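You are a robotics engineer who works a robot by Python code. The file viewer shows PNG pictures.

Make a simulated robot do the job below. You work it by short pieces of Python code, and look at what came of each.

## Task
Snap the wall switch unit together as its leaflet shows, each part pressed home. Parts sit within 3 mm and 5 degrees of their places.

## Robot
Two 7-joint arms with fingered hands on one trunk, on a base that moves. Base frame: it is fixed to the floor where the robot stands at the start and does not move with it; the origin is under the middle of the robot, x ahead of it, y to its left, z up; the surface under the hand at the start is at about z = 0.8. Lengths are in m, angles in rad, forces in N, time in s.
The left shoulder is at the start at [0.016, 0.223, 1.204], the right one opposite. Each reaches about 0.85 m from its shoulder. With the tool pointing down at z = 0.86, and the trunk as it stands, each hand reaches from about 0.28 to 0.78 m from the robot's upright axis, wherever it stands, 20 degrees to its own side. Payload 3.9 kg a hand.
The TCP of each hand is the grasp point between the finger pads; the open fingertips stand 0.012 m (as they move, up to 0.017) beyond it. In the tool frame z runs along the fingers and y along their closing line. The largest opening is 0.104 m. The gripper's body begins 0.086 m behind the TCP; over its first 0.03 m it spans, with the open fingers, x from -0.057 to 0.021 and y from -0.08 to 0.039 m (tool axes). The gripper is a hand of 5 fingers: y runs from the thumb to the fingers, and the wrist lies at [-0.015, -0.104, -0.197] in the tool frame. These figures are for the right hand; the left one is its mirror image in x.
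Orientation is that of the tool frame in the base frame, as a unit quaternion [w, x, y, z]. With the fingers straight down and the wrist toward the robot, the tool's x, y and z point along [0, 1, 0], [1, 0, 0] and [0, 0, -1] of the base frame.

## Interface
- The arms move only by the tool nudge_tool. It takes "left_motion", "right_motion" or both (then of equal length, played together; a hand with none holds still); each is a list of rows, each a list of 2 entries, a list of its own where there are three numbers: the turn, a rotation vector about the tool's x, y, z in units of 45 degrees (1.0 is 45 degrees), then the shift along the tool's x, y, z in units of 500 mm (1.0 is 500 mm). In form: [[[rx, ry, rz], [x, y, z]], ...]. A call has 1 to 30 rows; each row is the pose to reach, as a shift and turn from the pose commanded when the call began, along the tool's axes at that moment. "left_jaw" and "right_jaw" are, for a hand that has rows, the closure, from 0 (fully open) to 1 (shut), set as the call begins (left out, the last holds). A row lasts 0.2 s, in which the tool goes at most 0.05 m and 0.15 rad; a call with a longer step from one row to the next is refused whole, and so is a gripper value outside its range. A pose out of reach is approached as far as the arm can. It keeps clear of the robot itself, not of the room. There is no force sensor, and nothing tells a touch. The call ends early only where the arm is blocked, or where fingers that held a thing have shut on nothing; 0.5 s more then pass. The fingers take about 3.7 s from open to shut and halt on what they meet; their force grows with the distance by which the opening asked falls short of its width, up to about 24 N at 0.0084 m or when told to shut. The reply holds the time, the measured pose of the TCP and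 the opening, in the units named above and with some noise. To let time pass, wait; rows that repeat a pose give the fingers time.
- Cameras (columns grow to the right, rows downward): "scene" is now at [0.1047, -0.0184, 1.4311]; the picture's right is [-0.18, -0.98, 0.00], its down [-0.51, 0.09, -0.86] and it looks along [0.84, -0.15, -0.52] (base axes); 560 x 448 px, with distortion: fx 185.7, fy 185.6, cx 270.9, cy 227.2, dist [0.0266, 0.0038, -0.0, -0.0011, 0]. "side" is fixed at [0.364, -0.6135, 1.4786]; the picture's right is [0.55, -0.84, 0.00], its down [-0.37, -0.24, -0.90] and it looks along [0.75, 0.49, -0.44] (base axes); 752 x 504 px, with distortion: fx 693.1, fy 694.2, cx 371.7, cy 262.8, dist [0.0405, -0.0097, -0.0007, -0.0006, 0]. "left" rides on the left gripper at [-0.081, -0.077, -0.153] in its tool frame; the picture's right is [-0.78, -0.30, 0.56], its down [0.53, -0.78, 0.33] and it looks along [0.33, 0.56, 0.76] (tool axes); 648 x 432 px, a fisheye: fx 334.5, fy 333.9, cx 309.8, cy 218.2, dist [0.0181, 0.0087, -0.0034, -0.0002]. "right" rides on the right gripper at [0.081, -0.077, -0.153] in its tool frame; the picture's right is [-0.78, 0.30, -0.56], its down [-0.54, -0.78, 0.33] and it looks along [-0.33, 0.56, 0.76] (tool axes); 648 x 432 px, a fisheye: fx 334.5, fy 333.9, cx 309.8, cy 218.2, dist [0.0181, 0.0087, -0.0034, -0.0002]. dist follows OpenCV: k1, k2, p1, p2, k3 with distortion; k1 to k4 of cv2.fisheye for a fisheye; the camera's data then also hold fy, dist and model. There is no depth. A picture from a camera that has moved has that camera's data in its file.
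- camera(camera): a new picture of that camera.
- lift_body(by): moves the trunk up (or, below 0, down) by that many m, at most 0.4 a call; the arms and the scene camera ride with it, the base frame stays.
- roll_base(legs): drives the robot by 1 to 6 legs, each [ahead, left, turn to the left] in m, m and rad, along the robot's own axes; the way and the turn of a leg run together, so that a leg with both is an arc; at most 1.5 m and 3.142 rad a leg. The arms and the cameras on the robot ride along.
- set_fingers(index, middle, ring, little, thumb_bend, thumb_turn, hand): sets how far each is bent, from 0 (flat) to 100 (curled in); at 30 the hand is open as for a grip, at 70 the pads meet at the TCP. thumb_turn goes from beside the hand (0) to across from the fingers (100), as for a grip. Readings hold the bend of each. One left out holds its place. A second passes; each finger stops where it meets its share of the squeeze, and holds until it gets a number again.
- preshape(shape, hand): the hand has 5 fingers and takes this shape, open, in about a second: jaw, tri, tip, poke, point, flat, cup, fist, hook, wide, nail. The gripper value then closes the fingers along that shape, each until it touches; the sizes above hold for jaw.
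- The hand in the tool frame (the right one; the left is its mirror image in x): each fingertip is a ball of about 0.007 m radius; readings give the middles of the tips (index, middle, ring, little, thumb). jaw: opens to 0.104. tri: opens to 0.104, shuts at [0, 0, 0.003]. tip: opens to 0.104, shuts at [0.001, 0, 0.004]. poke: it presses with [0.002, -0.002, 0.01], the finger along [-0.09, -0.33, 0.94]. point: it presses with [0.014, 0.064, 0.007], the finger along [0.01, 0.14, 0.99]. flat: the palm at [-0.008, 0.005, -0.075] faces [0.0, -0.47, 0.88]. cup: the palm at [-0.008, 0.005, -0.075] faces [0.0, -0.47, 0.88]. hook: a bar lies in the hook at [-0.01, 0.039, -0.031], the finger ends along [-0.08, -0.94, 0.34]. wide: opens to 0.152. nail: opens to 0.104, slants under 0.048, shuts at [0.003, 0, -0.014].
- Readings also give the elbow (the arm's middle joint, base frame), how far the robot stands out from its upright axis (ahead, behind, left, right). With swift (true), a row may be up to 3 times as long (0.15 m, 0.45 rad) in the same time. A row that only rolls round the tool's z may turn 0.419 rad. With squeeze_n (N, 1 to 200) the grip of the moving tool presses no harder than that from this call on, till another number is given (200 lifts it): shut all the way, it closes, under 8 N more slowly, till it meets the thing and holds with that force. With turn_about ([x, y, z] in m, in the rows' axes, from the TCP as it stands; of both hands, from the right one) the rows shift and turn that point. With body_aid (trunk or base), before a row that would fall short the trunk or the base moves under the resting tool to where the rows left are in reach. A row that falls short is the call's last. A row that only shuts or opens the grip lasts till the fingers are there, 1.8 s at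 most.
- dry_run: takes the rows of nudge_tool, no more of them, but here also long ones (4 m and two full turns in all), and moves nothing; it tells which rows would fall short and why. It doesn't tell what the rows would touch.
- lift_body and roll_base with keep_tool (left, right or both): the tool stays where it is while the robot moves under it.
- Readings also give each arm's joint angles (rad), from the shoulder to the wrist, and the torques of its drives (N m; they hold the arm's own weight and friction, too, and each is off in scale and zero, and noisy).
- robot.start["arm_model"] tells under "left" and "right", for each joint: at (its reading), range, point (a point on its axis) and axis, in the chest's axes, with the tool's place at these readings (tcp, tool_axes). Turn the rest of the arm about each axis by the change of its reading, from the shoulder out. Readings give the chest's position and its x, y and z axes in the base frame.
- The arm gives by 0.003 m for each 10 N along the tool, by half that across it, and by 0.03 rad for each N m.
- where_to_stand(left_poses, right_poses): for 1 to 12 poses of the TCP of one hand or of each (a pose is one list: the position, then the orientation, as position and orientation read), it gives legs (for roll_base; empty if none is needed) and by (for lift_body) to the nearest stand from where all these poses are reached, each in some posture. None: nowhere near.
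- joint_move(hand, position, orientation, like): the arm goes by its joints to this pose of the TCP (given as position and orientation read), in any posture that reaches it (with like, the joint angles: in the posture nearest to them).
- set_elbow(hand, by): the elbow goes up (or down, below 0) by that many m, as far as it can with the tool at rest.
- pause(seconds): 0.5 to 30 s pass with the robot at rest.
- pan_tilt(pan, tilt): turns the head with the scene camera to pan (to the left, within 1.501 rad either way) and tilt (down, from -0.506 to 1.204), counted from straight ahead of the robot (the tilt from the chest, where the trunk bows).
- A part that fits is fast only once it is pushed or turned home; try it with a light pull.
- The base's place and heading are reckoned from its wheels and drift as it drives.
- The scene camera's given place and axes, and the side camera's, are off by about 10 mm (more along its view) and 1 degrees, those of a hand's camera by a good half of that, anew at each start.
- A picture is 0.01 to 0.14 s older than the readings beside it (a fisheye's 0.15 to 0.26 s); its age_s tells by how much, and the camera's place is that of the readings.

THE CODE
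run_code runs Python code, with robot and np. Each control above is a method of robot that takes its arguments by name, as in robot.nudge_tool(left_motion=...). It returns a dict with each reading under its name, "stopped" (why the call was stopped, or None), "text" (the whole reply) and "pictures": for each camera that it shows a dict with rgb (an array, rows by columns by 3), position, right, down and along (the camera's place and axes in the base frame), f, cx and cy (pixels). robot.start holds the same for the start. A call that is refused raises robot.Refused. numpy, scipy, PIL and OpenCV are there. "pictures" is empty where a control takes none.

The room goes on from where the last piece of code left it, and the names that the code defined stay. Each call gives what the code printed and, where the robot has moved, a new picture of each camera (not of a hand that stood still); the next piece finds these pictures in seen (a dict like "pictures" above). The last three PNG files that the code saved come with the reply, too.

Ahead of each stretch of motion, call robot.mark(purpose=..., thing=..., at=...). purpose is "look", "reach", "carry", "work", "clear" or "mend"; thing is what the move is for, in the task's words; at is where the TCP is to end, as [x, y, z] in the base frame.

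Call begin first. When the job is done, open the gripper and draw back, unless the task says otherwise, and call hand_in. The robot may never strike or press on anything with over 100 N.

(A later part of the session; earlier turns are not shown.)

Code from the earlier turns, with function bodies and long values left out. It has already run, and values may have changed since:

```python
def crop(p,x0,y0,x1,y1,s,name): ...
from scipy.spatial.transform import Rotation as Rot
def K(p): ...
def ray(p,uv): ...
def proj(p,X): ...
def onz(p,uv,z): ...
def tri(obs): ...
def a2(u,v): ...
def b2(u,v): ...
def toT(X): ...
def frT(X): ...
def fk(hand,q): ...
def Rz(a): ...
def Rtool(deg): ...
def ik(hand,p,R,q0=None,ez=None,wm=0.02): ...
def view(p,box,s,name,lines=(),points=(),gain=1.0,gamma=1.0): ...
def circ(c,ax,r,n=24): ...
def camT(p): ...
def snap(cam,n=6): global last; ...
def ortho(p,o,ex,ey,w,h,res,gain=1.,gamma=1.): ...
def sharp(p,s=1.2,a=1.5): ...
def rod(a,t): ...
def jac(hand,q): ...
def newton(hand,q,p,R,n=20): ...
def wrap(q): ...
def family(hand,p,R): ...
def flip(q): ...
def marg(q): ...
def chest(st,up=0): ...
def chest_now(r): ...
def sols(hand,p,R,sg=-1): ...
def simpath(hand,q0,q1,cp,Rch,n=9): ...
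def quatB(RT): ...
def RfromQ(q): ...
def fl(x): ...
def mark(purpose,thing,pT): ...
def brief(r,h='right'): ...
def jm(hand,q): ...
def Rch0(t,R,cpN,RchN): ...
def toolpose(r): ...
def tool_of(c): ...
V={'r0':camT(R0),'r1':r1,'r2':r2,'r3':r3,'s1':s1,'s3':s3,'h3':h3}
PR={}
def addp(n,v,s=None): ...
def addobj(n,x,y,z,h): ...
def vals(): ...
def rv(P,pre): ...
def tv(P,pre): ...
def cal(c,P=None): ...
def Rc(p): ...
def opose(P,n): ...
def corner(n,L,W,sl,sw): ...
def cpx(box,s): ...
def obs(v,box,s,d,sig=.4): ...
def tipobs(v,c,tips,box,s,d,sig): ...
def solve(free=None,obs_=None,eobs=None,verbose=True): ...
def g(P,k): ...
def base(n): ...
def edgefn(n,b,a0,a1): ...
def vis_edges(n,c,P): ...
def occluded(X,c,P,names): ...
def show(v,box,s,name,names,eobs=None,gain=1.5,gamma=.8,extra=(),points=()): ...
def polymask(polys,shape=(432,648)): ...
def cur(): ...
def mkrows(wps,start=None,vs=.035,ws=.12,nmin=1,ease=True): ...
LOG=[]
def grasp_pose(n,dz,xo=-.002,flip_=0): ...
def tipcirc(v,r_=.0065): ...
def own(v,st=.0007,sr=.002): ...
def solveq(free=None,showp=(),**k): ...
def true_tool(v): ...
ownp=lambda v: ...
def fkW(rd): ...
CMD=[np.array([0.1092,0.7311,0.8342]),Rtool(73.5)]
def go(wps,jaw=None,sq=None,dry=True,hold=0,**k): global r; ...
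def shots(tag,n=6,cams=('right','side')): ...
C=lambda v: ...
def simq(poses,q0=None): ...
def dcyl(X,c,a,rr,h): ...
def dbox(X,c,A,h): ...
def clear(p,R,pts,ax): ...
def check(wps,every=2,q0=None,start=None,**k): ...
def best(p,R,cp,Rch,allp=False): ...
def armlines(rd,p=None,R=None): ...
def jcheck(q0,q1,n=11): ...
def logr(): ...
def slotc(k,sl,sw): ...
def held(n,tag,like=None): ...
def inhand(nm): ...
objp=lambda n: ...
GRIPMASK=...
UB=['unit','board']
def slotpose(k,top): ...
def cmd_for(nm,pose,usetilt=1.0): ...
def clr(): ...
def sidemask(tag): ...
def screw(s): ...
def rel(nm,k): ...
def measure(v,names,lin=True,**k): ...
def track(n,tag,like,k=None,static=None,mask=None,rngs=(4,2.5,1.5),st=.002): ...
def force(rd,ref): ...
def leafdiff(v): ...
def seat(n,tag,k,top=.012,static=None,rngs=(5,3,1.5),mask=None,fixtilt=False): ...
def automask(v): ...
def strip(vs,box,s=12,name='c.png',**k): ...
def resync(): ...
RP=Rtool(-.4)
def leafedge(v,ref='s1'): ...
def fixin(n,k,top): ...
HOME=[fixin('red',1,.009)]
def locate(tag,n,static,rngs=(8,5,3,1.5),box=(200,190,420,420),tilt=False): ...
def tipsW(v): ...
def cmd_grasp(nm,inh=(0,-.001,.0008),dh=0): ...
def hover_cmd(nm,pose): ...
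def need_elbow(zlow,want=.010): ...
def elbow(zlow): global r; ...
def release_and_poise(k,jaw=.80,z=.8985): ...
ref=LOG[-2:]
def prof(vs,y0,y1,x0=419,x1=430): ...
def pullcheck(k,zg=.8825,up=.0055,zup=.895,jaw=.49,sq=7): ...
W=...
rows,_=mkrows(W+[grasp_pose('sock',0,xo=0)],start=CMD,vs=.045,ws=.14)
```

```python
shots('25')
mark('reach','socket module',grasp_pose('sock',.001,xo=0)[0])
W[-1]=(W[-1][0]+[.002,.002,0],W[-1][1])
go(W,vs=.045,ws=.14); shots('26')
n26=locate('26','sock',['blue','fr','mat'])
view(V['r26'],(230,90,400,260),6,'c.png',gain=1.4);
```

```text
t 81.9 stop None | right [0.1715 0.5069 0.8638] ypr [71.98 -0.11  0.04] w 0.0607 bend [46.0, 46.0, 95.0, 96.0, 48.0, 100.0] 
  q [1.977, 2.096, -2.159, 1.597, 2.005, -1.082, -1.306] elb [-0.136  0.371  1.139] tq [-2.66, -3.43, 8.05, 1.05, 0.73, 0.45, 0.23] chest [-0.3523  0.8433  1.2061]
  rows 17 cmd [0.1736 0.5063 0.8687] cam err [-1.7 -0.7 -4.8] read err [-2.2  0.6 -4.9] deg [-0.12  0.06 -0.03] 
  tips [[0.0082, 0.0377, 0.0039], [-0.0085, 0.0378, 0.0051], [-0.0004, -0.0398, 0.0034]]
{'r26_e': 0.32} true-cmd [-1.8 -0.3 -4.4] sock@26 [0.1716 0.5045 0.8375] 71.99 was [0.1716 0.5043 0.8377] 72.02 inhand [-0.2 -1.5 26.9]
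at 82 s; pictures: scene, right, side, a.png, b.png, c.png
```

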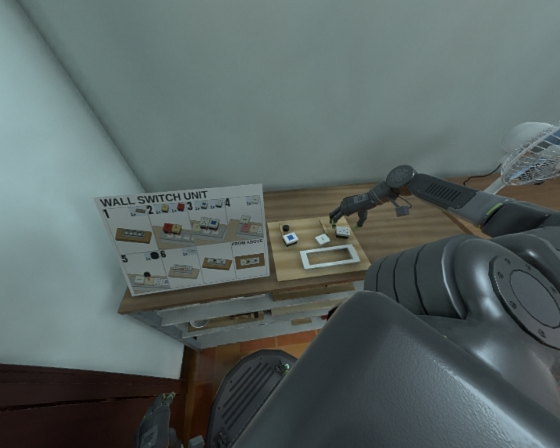

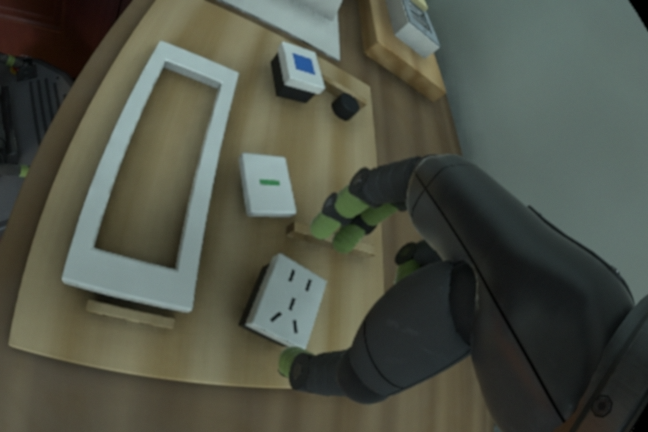

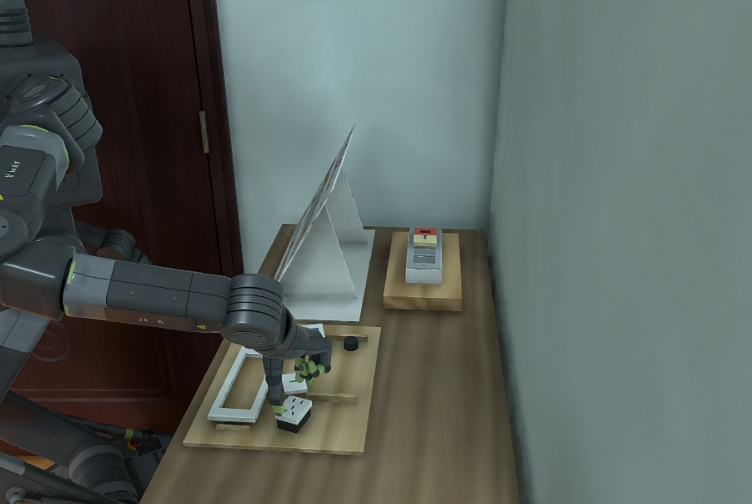

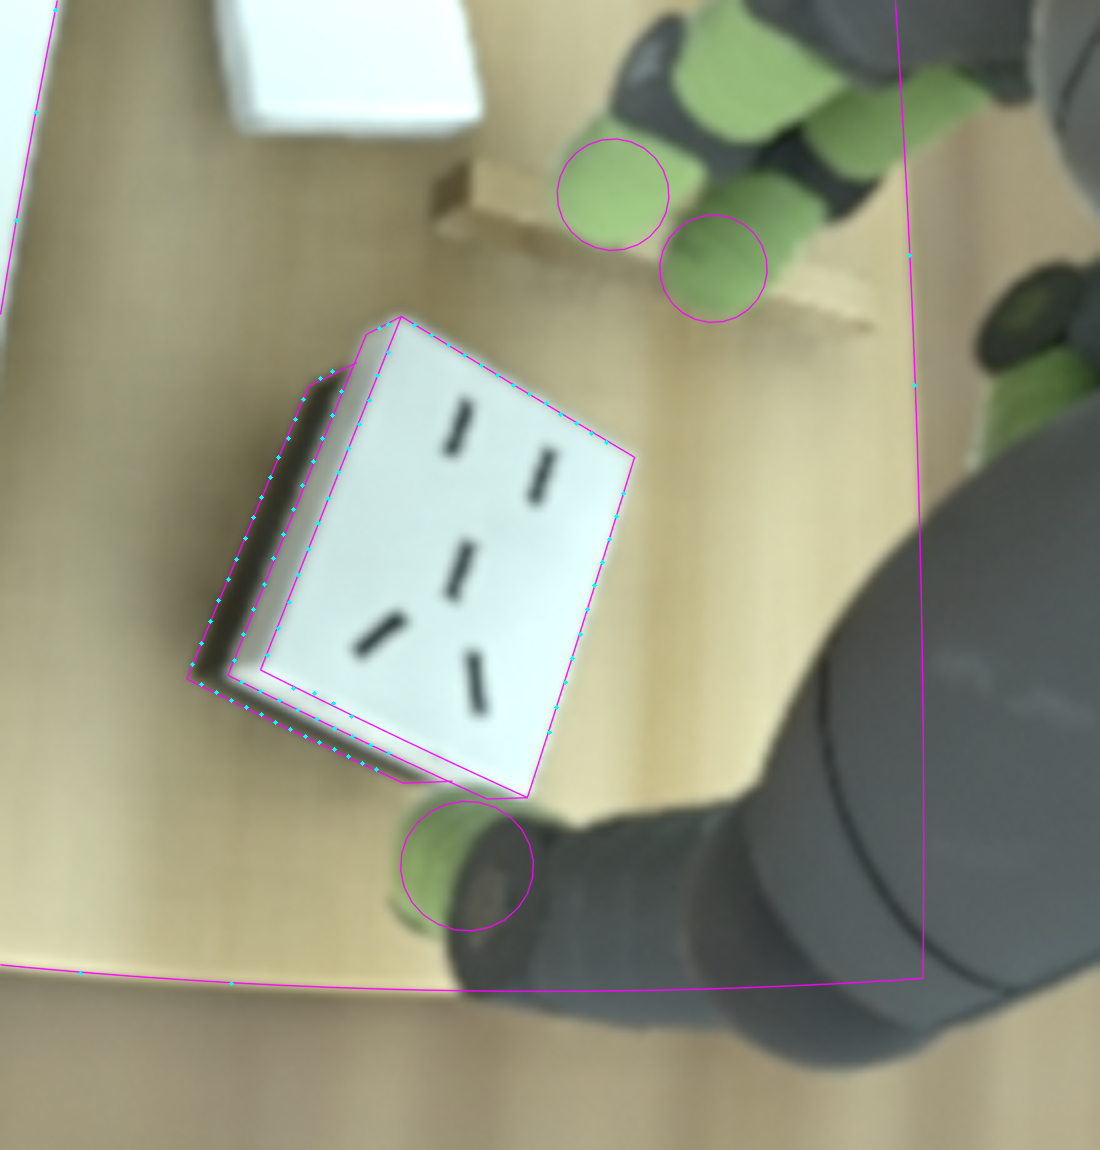

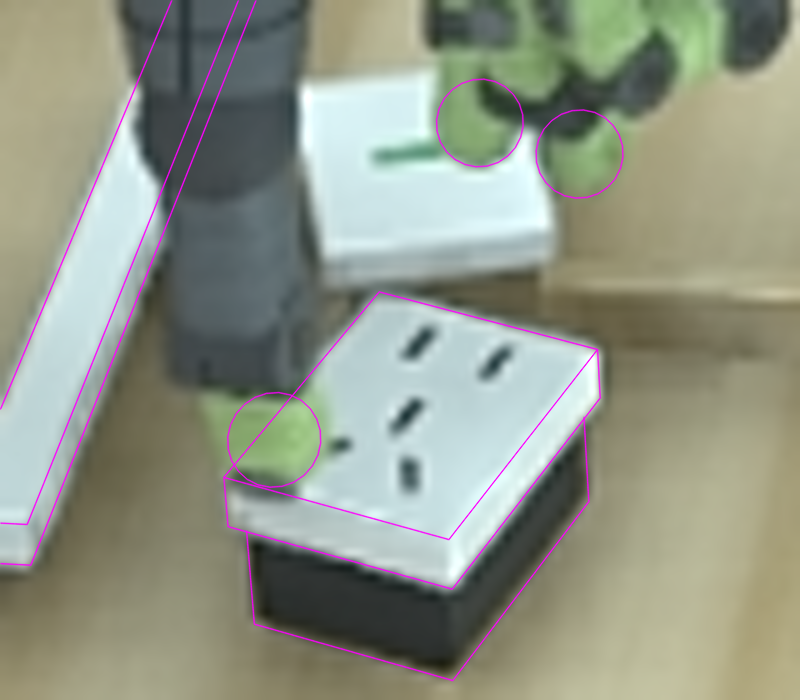

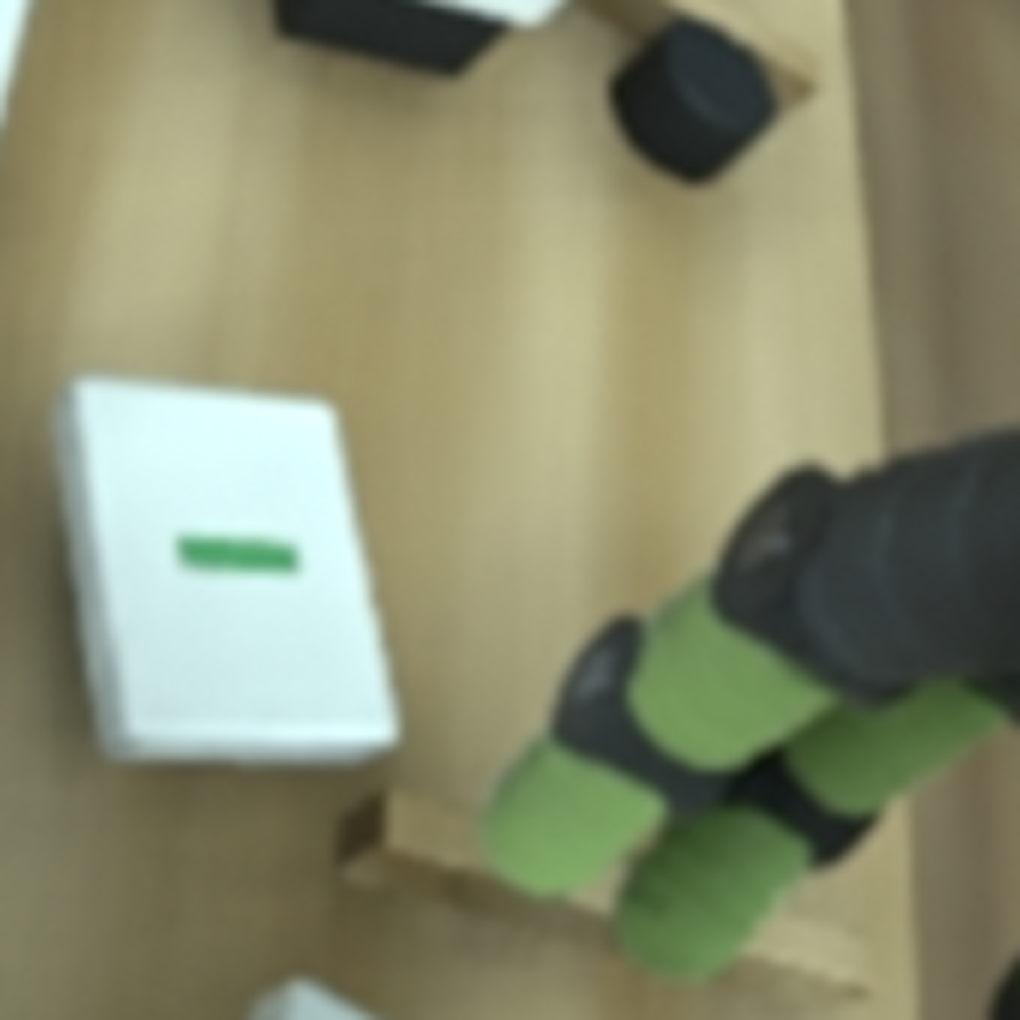

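```python
go([cmd_grasp(n26,(0,-.0006,.001))],vs=.012)
go([tuple(CMD)],jaw=1.0,sq=10); shots('27')
n27=track('sock','27',None,None,['blue','fr','mat'],rngs=(6,4,2.5,1.5)); print(inhand(n27))
OFFU=np.array([-.0005,.0015,-.003])
T=hover_cmd(n27,slotpose(3,.0277+.007)); T=(T[0]+[0,-.0005,0],T[1])
W=[(CMD[0]+[.002,0,.04],CMD[1]),([.25,.57,.925],Rtool(52)),([.375,.76,.945],Rtool(5)),([.378,.92,.94],RP),(T[0]+[.003,-.004,.015],T[1]),T]
check(W,vs=.045,ws=.14,every=3);
```

```text
t 83.1 stop None | right [0.1721 0.504  0.8401] ypr [71.98  0.04  0.11] w 0.0607 bend [46.0, 46.0, 95.0, 96.0, 48.0, 100.0] 
  q [2.012, 2.086, -2.25, 1.557, 2.025, -1.037, -1.358] elb [-0.132  0.373  1.135] tq [-1.76, -3.86, 7.61, 1.0, 0.8, 0.48, 0.16] chest [-0.3523  0.8433  1.2061]
  rows 4 cmd [0.1736 0.5054 0.8428] cam err [-2.   0.1 -2.6] read err [-1.5 -1.4 -2.7] deg [-0.04  0.04 -0.06] 
  tips [[0.0082, 0.0377, 0.0039], [-0.0085, 0.0378, 0.0051], [-0.0004, -0.0398, 0.0034]]
t 84.7 stop None | right [0.1704 0.504  0.8403] ypr [71.98 -0.04 -0.11] w 0.0419 bend [54.0, 54.0, 98.0, 100.0, 54.0, 100.0] 
  q [2.011, 2.086, -2.248, 1.557, 2.023, -1.037, -1.356] elb [-0.132  0.373  1.135] tq [-2.64, -3.79, 7.41, 1.25, 0.68, 0.42, 0.2] chest [-0.3525  0.8434  1.2061]
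  rows 1 cmd [0.1736 0.5054 0.8428] cam err [-2.2 -1.3 -1.4] read err [-3.2 -1.4 -2.5] deg [-0.18 -0.03 -0.15] 
  tips [[0.0077, 0.0276, 0.0044], [-0.0091, 0.0282, 0.0046], [-0.0001, -0.0293, 0.003]]
{'r27_e': 0.34, 's27_e': 0.32} true-cmd [-1.9 -1.2 -1.6]
(array([ 0.0004, -0.0002,  0.0034]), array([[-0.004 ,  1.    ,  0.0043],
       [ 0.9998,  0.0041, -0.0197],
       [-0.0197,  0.0042, -0.9998]]))
0 [0.174 0.505 0.867] 72 [ 1.98  2.08 -2.16  1.59  2.01 -1.08 -1.31] m 0.41 elb [-0.14  0.37  1.14] (np.float64(0.227), 'hand') True
3 [0.247 0.566 0.924] 53 [ 1.9   1.91 -2.03  1.68  1.84 -0.88 -0.69] m 0.54 elb [-0.09  0.37  1.17] (np.float64(0.184), 'hand') True
6 [0.308 0.641 0.937] 30 [ 1.81  1.67 -2.    1.74  1.37 -0.74  0.23] m 0.57 elb [-0.02  0.41  1.19] (np.float64(0.109), 'cam') True
9 [0.366 0.735 0.945] 7 [ 1.79  1.3  -2.02  1.62  1.04 -0.91  1.05] m 0.55 elb [0.07 0.49 1.22] (np.float64(0.055), 'cam') True
12 [0.383 0.863 0.943] 0 [ 1.72  0.91 -1.99  1.41  1.04 -1.03  1.34] m 0.58 elb [0.12 0.6  1.23] (np.float64(0.064), 'wrist') True
15 [0.362 0.976 0.923] 0 [ 1.64  0.6  -1.96  1.22  1.07 -1.09  1.46] m 0.61 elb [0.13 0.7  1.21] (np.float64(0.041), 'wrist') True
16 [0.358 0.981 0.907] 0 [ 1.61  0.58 -1.97  1.21  1.05 -1.07  1.49] m 0.6 elb [0.13 0.71 1.21] (np.float64(0.03), 'fore') True
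at 85 s; pictures: scene, right, side, a.png, b.png
```

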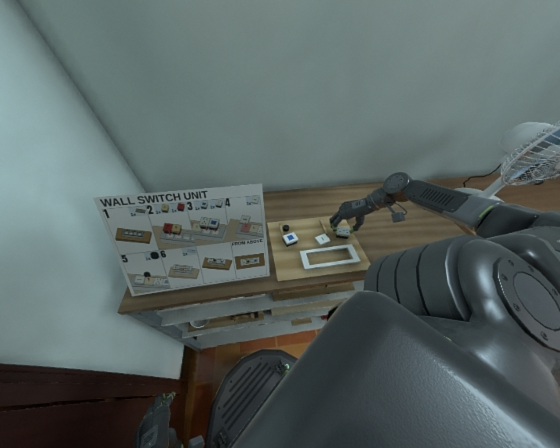

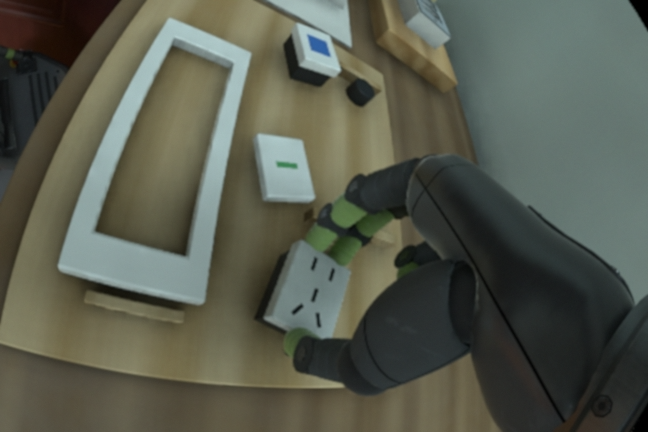

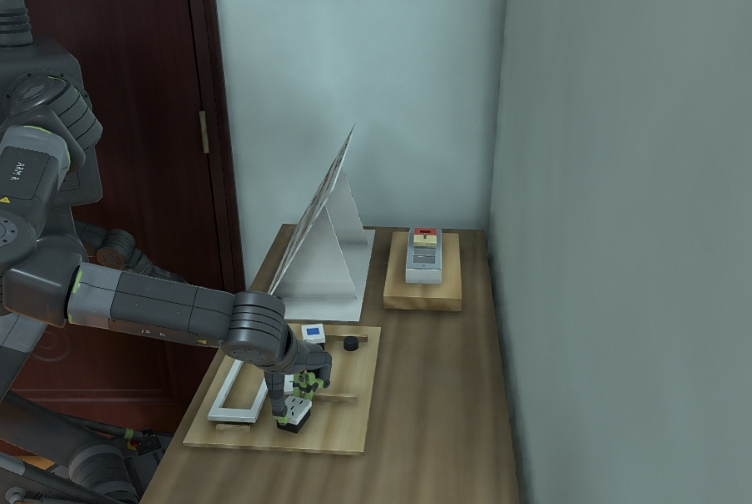

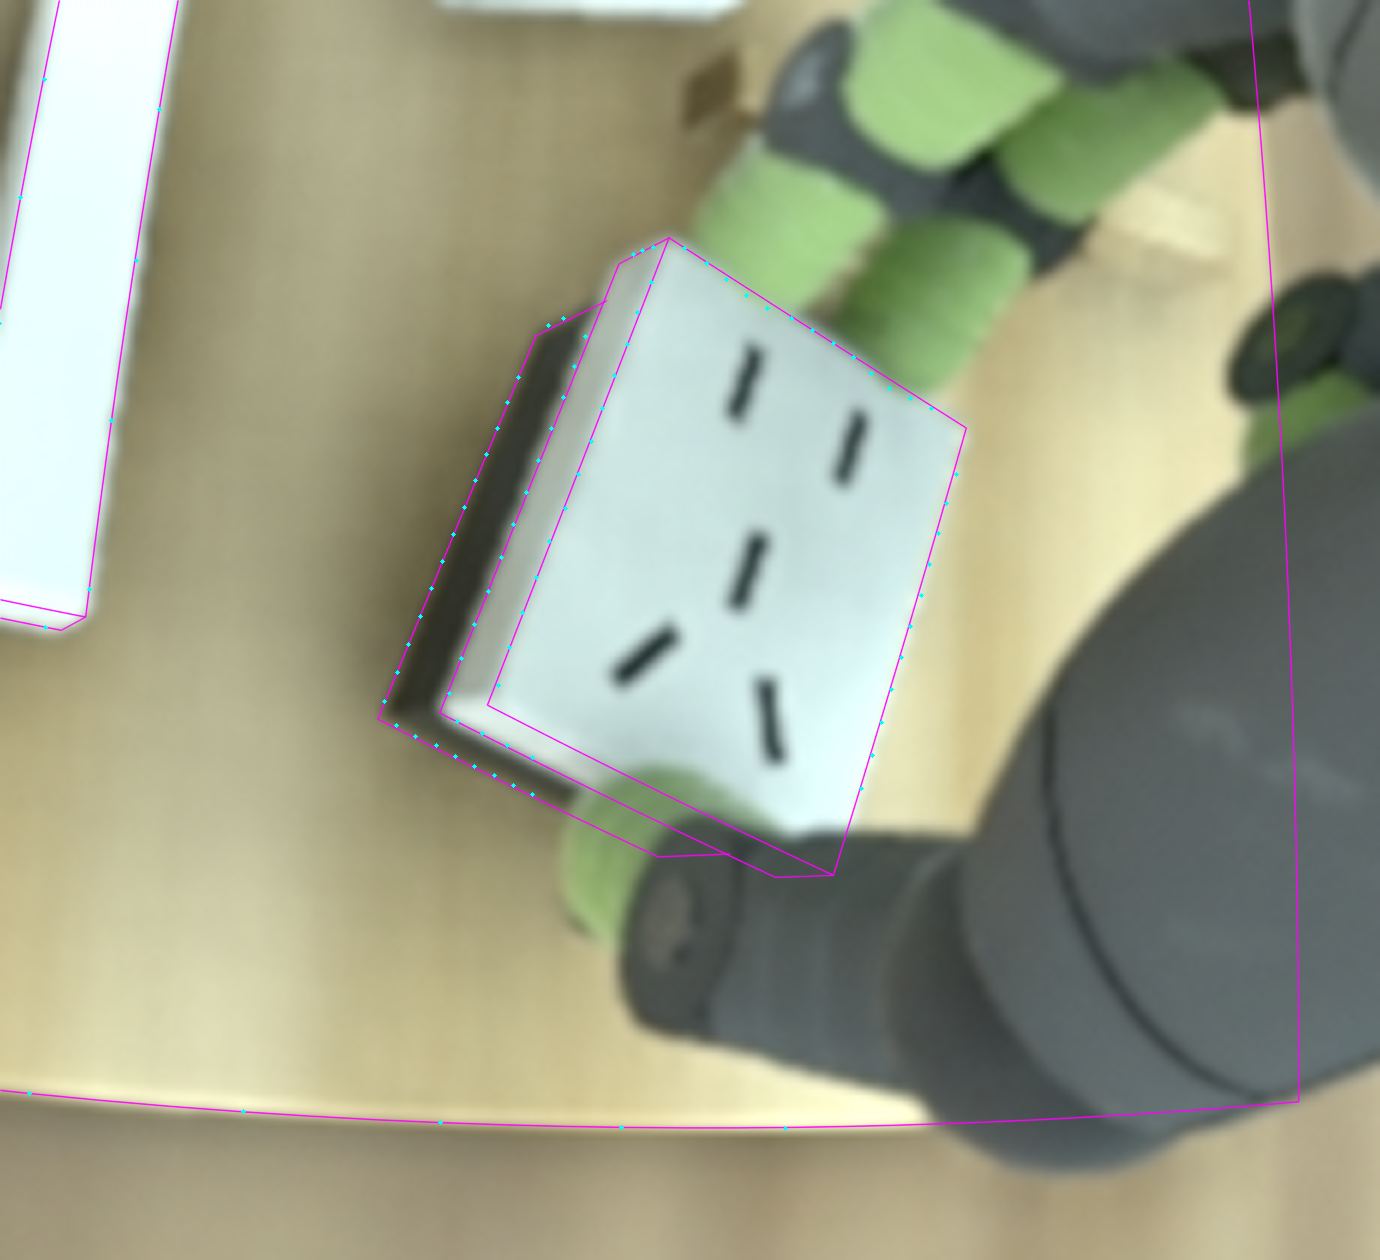

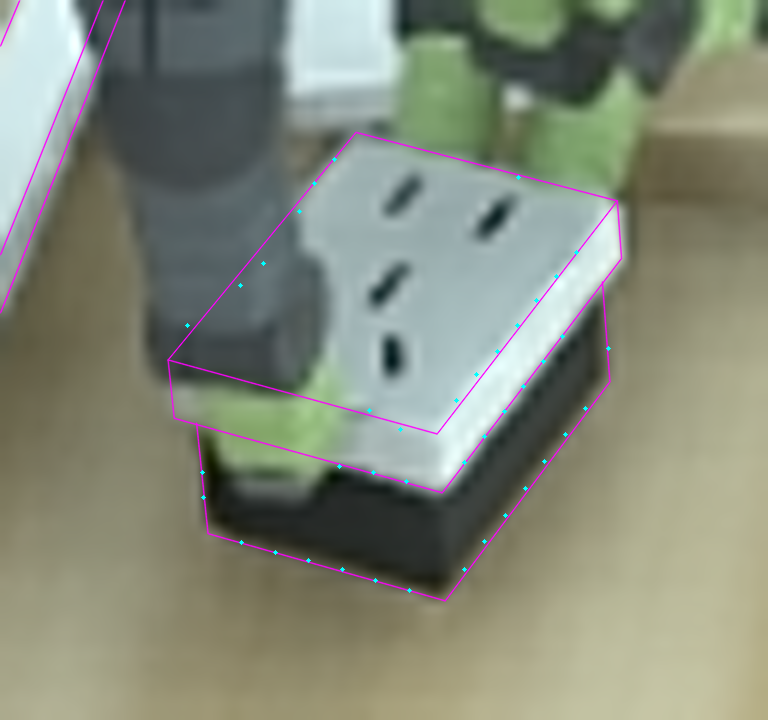

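```python
go([tuple(CMD)],jaw=.51)
go([(CMD[0]+[0,0,-.0028],CMD[1])],nmin=1)
go([tuple(CMD)],jaw=1.0,sq=10); shots('28')
n28=track('sock','28',None,None,['blue','fr','mat'],rngs=(6,4,2.5,1.5)); print(inhand(n28))
```

```text
t 86.0 stop None | right [0.1705 0.5041 0.8399] ypr [71.98 -0.04 -0.11] w 0.0509 bend [51.0, 50.0, 96.0, 97.0, 50.0, 100.0] 
  q [2.011, 2.086, -2.25, 1.557, 2.023, -1.037, -1.356] elb [-0.132  0.373  1.135] tq [-1.97, -3.16, 7.74, 1.09, 0.78, 0.43, 0.19] chest [-0.3523  0.8433  1.2061]
  rows 1 cmd [0.1736 0.5054 0.8428] cam err [-2.2 -1.1 -1.9] read err [-3.1 -1.3 -2.9] deg [-0.14 -0.03 -0.14] 
  tips [[0.0091, 0.0314, 0.0043], [-0.0076, 0.0326, 0.0043], [0.0001, -0.0336, 0.0034]]
t 86.6 stop None | right [0.1732 0.5036 0.8386] ypr [71.98 -0.11  0.04] w 0.051 bend [51.0, 50.0, 95.0, 96.0, 50.0, 100.0] 
  q [2.018, 2.082, -2.258, 1.548, 2.026, -1.033, -1.363] elb [-0.131  0.375  1.134] tq [-1.79, -3.93, 7.74, 1.07, 0.79, 0.43, 0.17] chest [-0.3523  0.8433  1.2061]
  rows 1 cmd [0.1736 0.5054 0.84  ] cam err [-1.3 -1.9 -0.9] read err [-0.4 -1.7 -1.4] deg [-0.08  0.09 -0.12] 
  tips [[0.0091, 0.0314, 0.0043], [-0.0076, 0.0326, 0.0043], [0.0001, -0.0336, 0.0034]]
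t 87.9 stop None | right [0.1731 0.5038 0.8386] ypr [71.98 -0.04 -0.11] w 0.0419 bend [54.0, 54.0, 99.0, 100.0, 54.0, 100.0] 
  q [2.016, 2.082, -2.258, 1.548, 2.026, -1.033, -1.363] elb [-0.132  0.37   1.132] tq [-1.92, -3.5, 7.75, 1.25, 0.77, 0.43, 0.19] chest [-0.3523  0.8433  1.2061]
  rows 1 cmd [0.1736 0.5054 0.84  ] cam err [-1.4 -1.8 -0.9] read err [-0.5 -1.6 -1.4] deg [-0.1   0.09 -0.09] 
  tips [[0.0082, 0.0274, 0.0042], [-0.0084, 0.0277, 0.0039], [-0.0002, -0.0296, 0.0026]]
{'s28_e': 0.23, 'r28_e': 0.36} true-cmd [-1.  -1.5 -1.1]
(array([ 0.0016, -0.0004,  0.0011]), array([[-0.0106,  0.9999,  0.0033],
       [ 0.9998,  0.0107, -0.0145],
       [-0.0145,  0.0032, -0.9999]]))
at 88 s; pictures: scene, side, a.png, b.png
```

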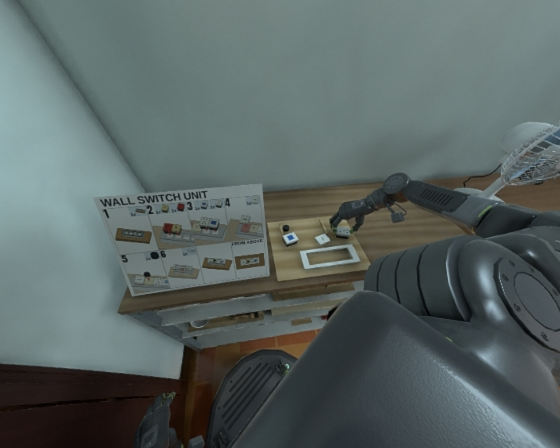

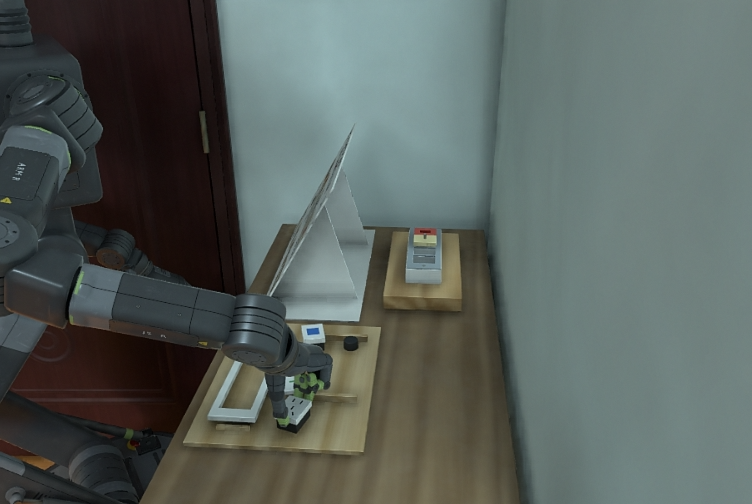

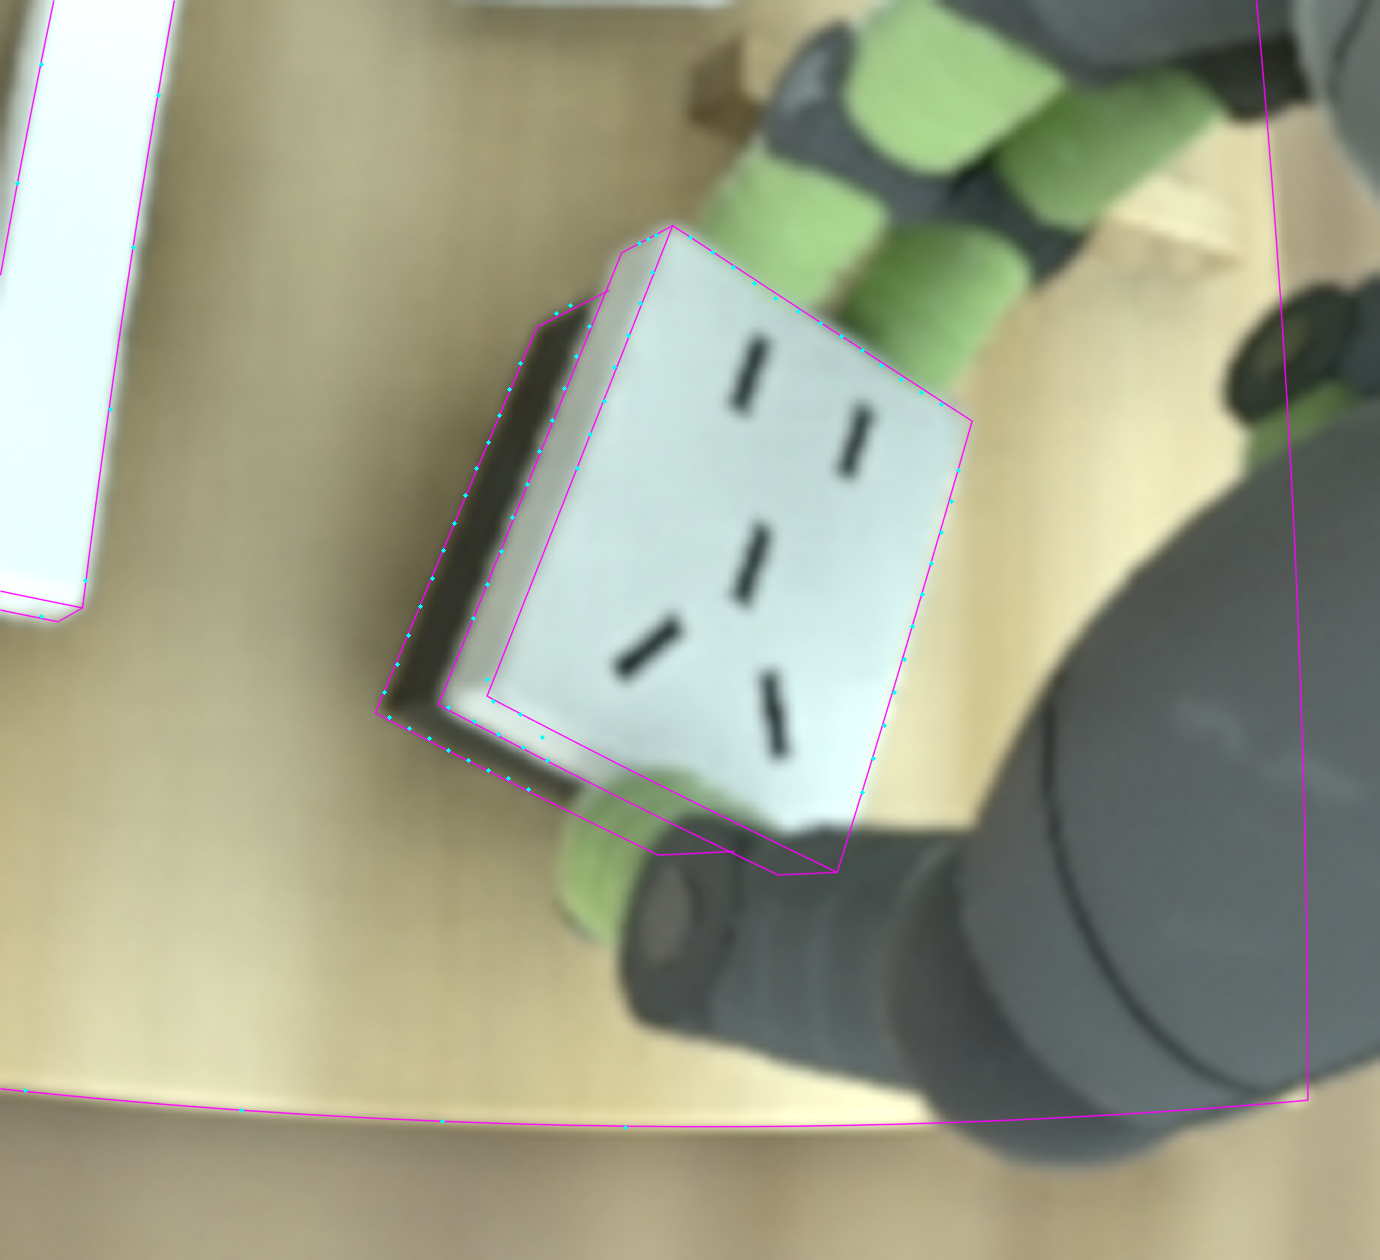

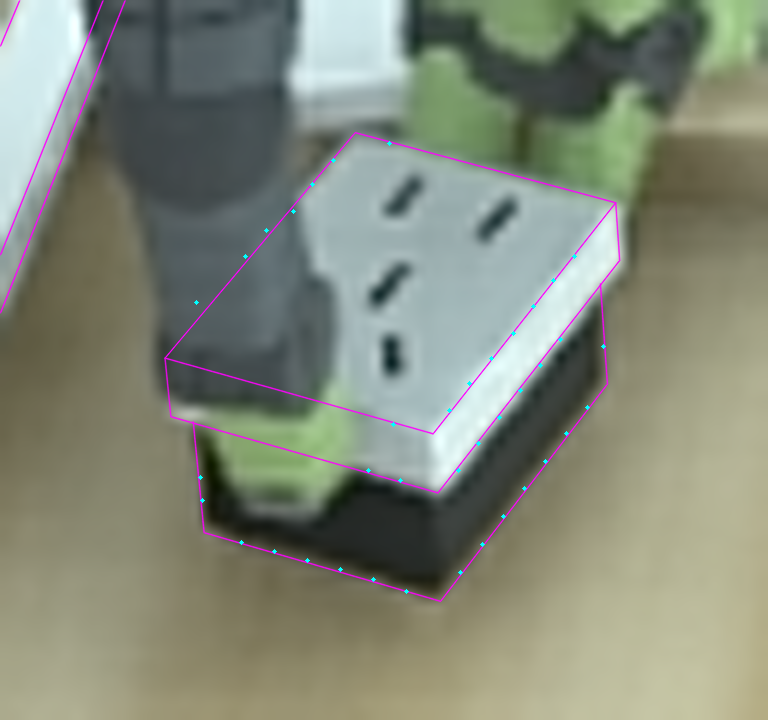

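```python
T=hover_cmd(n28,slotpose(3,.0277+.007)); T=(T[0]+[0,-.0005,0],T[1])
W=[(CMD[0]+[.002,0,.04],CMD[1]),([.25,.57,.925],Rtool(52)),([.375,.76,.945],Rtool(5)),([.378,.92,.94],RP),(T[0]+[.003,-.004,.015],T[1]),T]
mark('carry','socket module',[.358,.984,.88])
go(W,vs=.045,ws=.14); elbow(.879); shots('29')
keep={k:list(v) for k,v in PR.items()}
for lin in (False,True):
    for n,vs in (('red',['r4','r5']),('blue',['r17','r18','r3']),('dim@17',['r17']),('sock@26',['r26'])):
        E=sum([measure(v,[n],lin=lin,rng=2) for v in vs],[]); fr_=['ML','MW','BL','BW','RT' if n=='red' else 'FT',n+'_x',n+'_y']
        det,_=solve(fr_,[],E,verbose=False); print(lin,n,[round(PR[k][0]*1000,2) for k in fr_],{a:round(float(np.sqrt((e**2).mean())),2) for a,e in det.items()})
        PR.update({k:list(v) for k,v in keep.items()})
print(V['r17']['rgb'][225:250,55,1].round(),V['r17']['rgb'][175,138:156,1].round())
n29=track('sock','29',n28,3,UB+HOME,rngs=(8,5,3,1.5))
```

```text
t 92.2 stop None | right [0.3587 0.9789 0.9009] ypr [ 0.24  0.36 -0.03] w 0.0414 bend [54.0, 54.0, 100.0, 100.0, 55.0, 100.0] 
  q [1.623, 0.6, -1.993, 1.239, 1.042, -1.059, 1.511] elb [0.136 0.708 1.206] tq [17.9, 2.95, 7.0, -1.36, -0.54, 0.32, 0.15] chest [-0.351   0.8466  1.2051]
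  rows 17 cmd [0.3583 0.9801 0.905 ] cam err [-0.9  0.2 -3.7] read err [ 0.3 -1.2 -4.1] deg [-0.12 -0.01  0.1 ] 
  tips [[0.0089, 0.027, 0.0043], [-0.0091, 0.0272, 0.0043], [0.0004, -0.0298, 0.0034]]
clearance at low pose now 0.013 raise by 0.001
False red [46.49, 36.77, 42.54, 32.24, 9.2, 108.5, 728.98] {'r4_e': 0.3, 'r5_e': 0.34}
False blue [46.97, 36.95, 42.65, 31.75, 10.61, 168.59, 710.12] {'r17_e': 0.34, 'r18_e': 0.4, 'r3_e': 0.29}
False dim@17 [46.28, 36.86, 42.24, 33.12, 11.38, 222.42, 608.06] {'r17_e': 0.23}
False sock@26 [46.75, 37.03, 42.74, 32.53, 10.36, 171.74, 504.58] {'r26_e': 0.17}
True red [46.7, 36.78, 42.99, 32.86, 8.29, 108.55, 729.04] {'r4_e': 0.18, 'r5_e': 0.23}
True blue [46.55, 36.52, 43.56, 32.88, 9.77, 168.58, 710.12] {'r17_e': 0.25, 'r18_e': 0.36, 'r3_e': 0.22}
True dim@17 [46.13, 36.56, 42.74, 33.58, 10.67, 222.44, 608.11] {'r17_e': 0.22}
True sock@26 [46.32, 36.73, 43.08, 33.09, 9.74, 171.74, 504.56] {'r26_e': 0.14}
[155. 155. 154. 154. 154. 153. 154. 153. 153. 153. 153. 153. 153. 153. 152. 152. 152. 152. 152. 152. 152. 152. 152. 152. 152.] [40. 39. 39. 37. 36. 34. 33. 31. 28. 25. 23. 21. 20. 23. 25. 28. 28. 30.]
{'r29_e': 0.45, 's29_e': 0.35} true-cmd [-0.5  0.4 -4.4]
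sock@29 top rel [-0.53 -1.37 34.1 ] bottom rel [-0.94 -1.06  6.42] ypr [1.   0.83 0.65] inhand [ 1.9  -0.92  0.29]
at 92 s; pictures: scene, right, side, a.png, b.png
```

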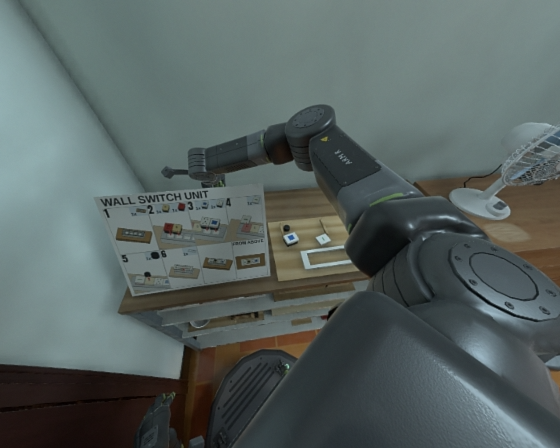

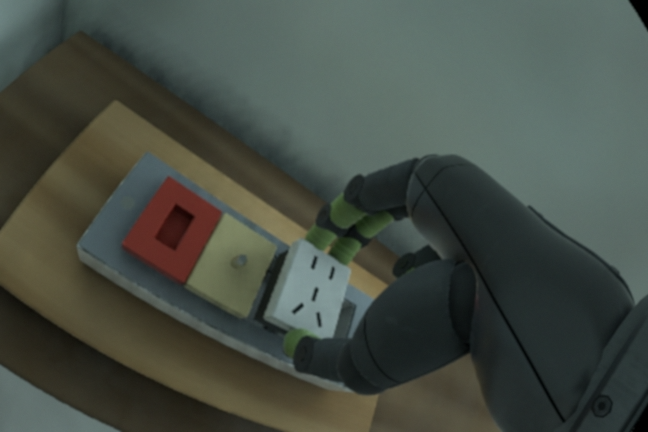

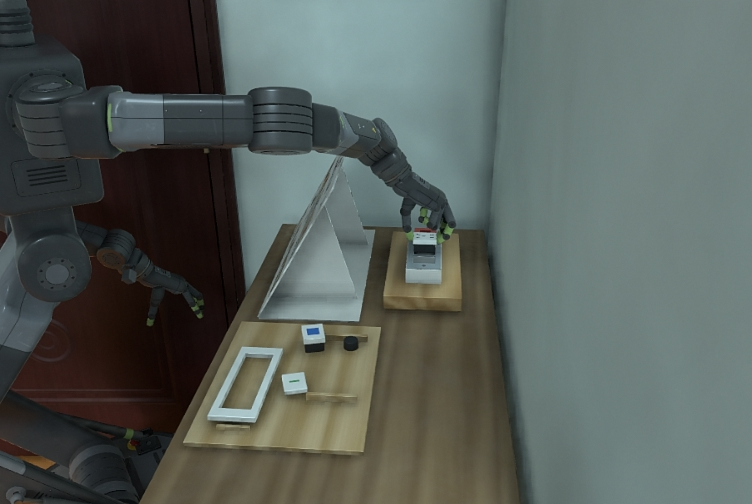

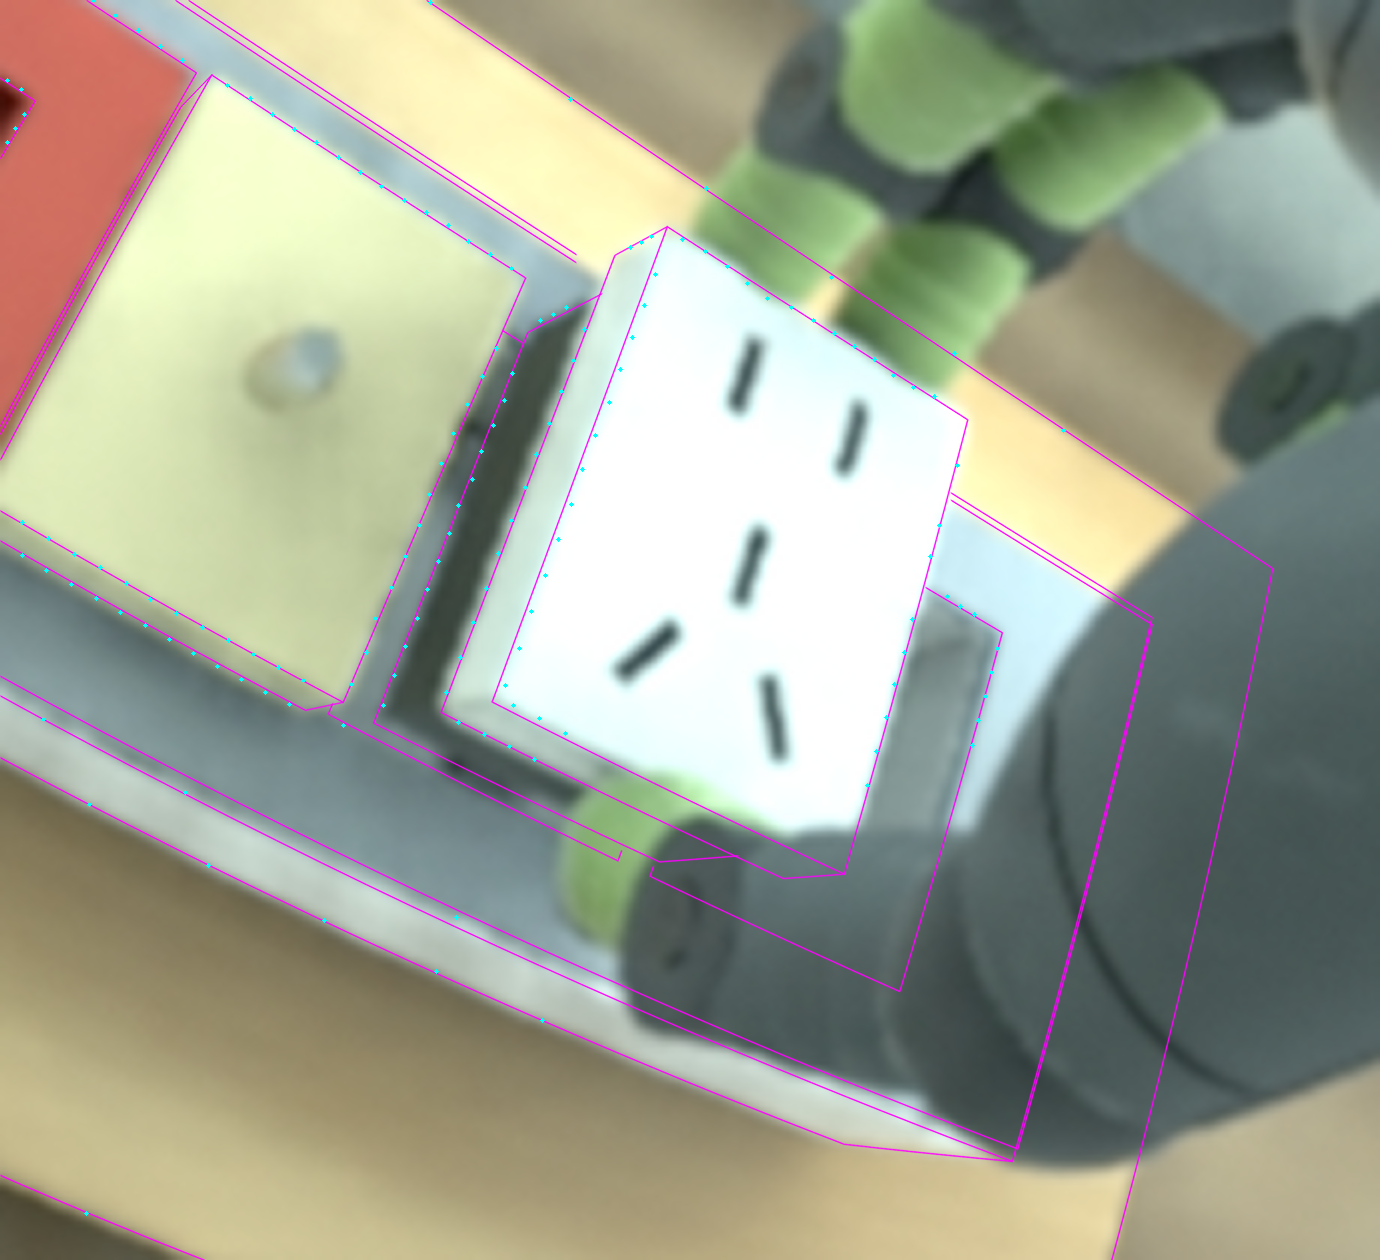

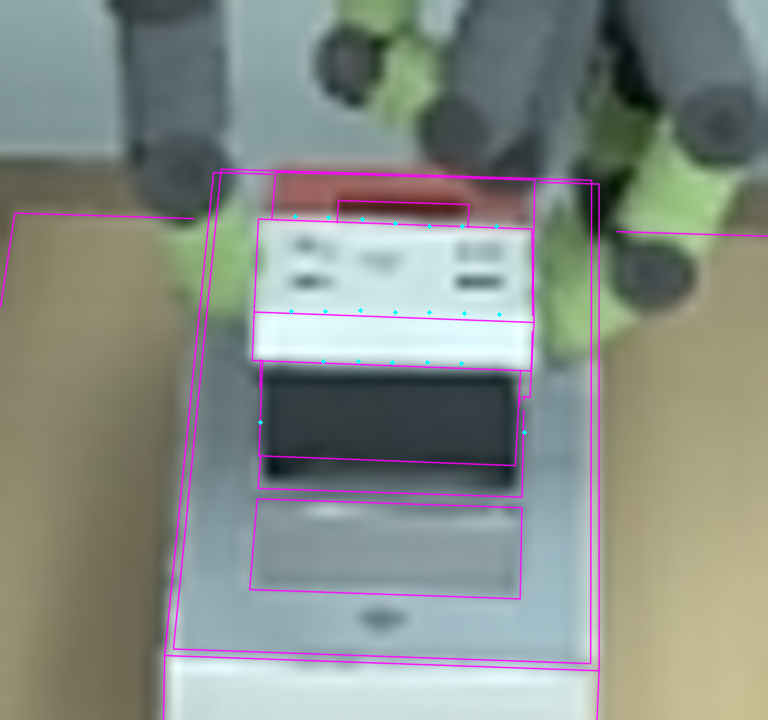

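```python
PR['FT'][0]=.0099; PR['MH'][0]=.028
n29=track('sock','29',n29,3,UB+HOME,rngs=(2.5,1.5))
def offs(nm,k):
    q,Q=opose(vals(),nm); p,R=slotpose(k,0); e=q+Q@[0,0,-.016]-p
    return e[:2],(q-p)[2],Rot.from_matrix(R.T@Q).as_euler('ZYX')[0]
e,top,yaw=offs(n29,3); print(e,top,yaw)
ref=LOG[-1:]; Rn=Rz(-yaw*.8)@CMD[1]; d=np.r_[-e,0]
go([(CMD[0]+d+[0,0,-.002],Rn),(CMD[0]+d+[0,0,.0225-top],Rn)],vs=.0025); shots('30')
n30=track('sock','30',n29,3,UB+HOME); print('F',force(LOG[-1],ref),clr())
```

```text
{'r29_e': 0.39, 's29_e': 0.71} true-cmd [-0.7  0.4 -4.4]
sock@29 top rel [-0.39 -1.71 33.89] bottom rel [-0.83 -1.23  5.9 ] ypr [1.03 0.89 0.99] inhand [ 1.54 -0.66  0.57]
[-0.0006 -0.0014] 0.033893853063822754 0.01791897288405785
t 93.9 stop None | right [0.3581 0.9815 0.8911] ypr [-0.46  0.44  0.11] w 0.0414 bend [54.0, 54.0, 100.0, 100.0, 55.0, 100.0] 
  q [1.602, 0.586, -1.99, 1.22, 1.031, -1.056, 1.531] elb [0.137 0.71  1.198] tq [18.09, 2.9, 6.81, -1.29, -0.62, 0.29, 0.23] chest [-0.3509  0.8466  1.2051]
  rows 7 cmd [0.359  0.9815 0.8936] cam err [-1.1 -0.4 -1.7] read err [-0.9 -0.1 -2.5] deg [-0.08  0.04  0.11] 
  tips [[0.0089, 0.027, 0.0043], [-0.0091, 0.0272, 0.0043], [0.0004, -0.0298, 0.0034]]
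{'s30_e': 0.42, 'r30_e': 0.42} true-cmd [-0.8  0.9 -2.1]
sock@30 top rel [-0.06  0.48 25.06] bottom rel [-0.93  1.14 -2.92] ypr [-0.34  1.8   1.33] inhand [ 1.74 -0.82  0.29]
F [-0.3 -0.   0.1] (np.float64(0.021), 'elb')
at 94 s; pictures: scene, right, side, a.png, b.png
```

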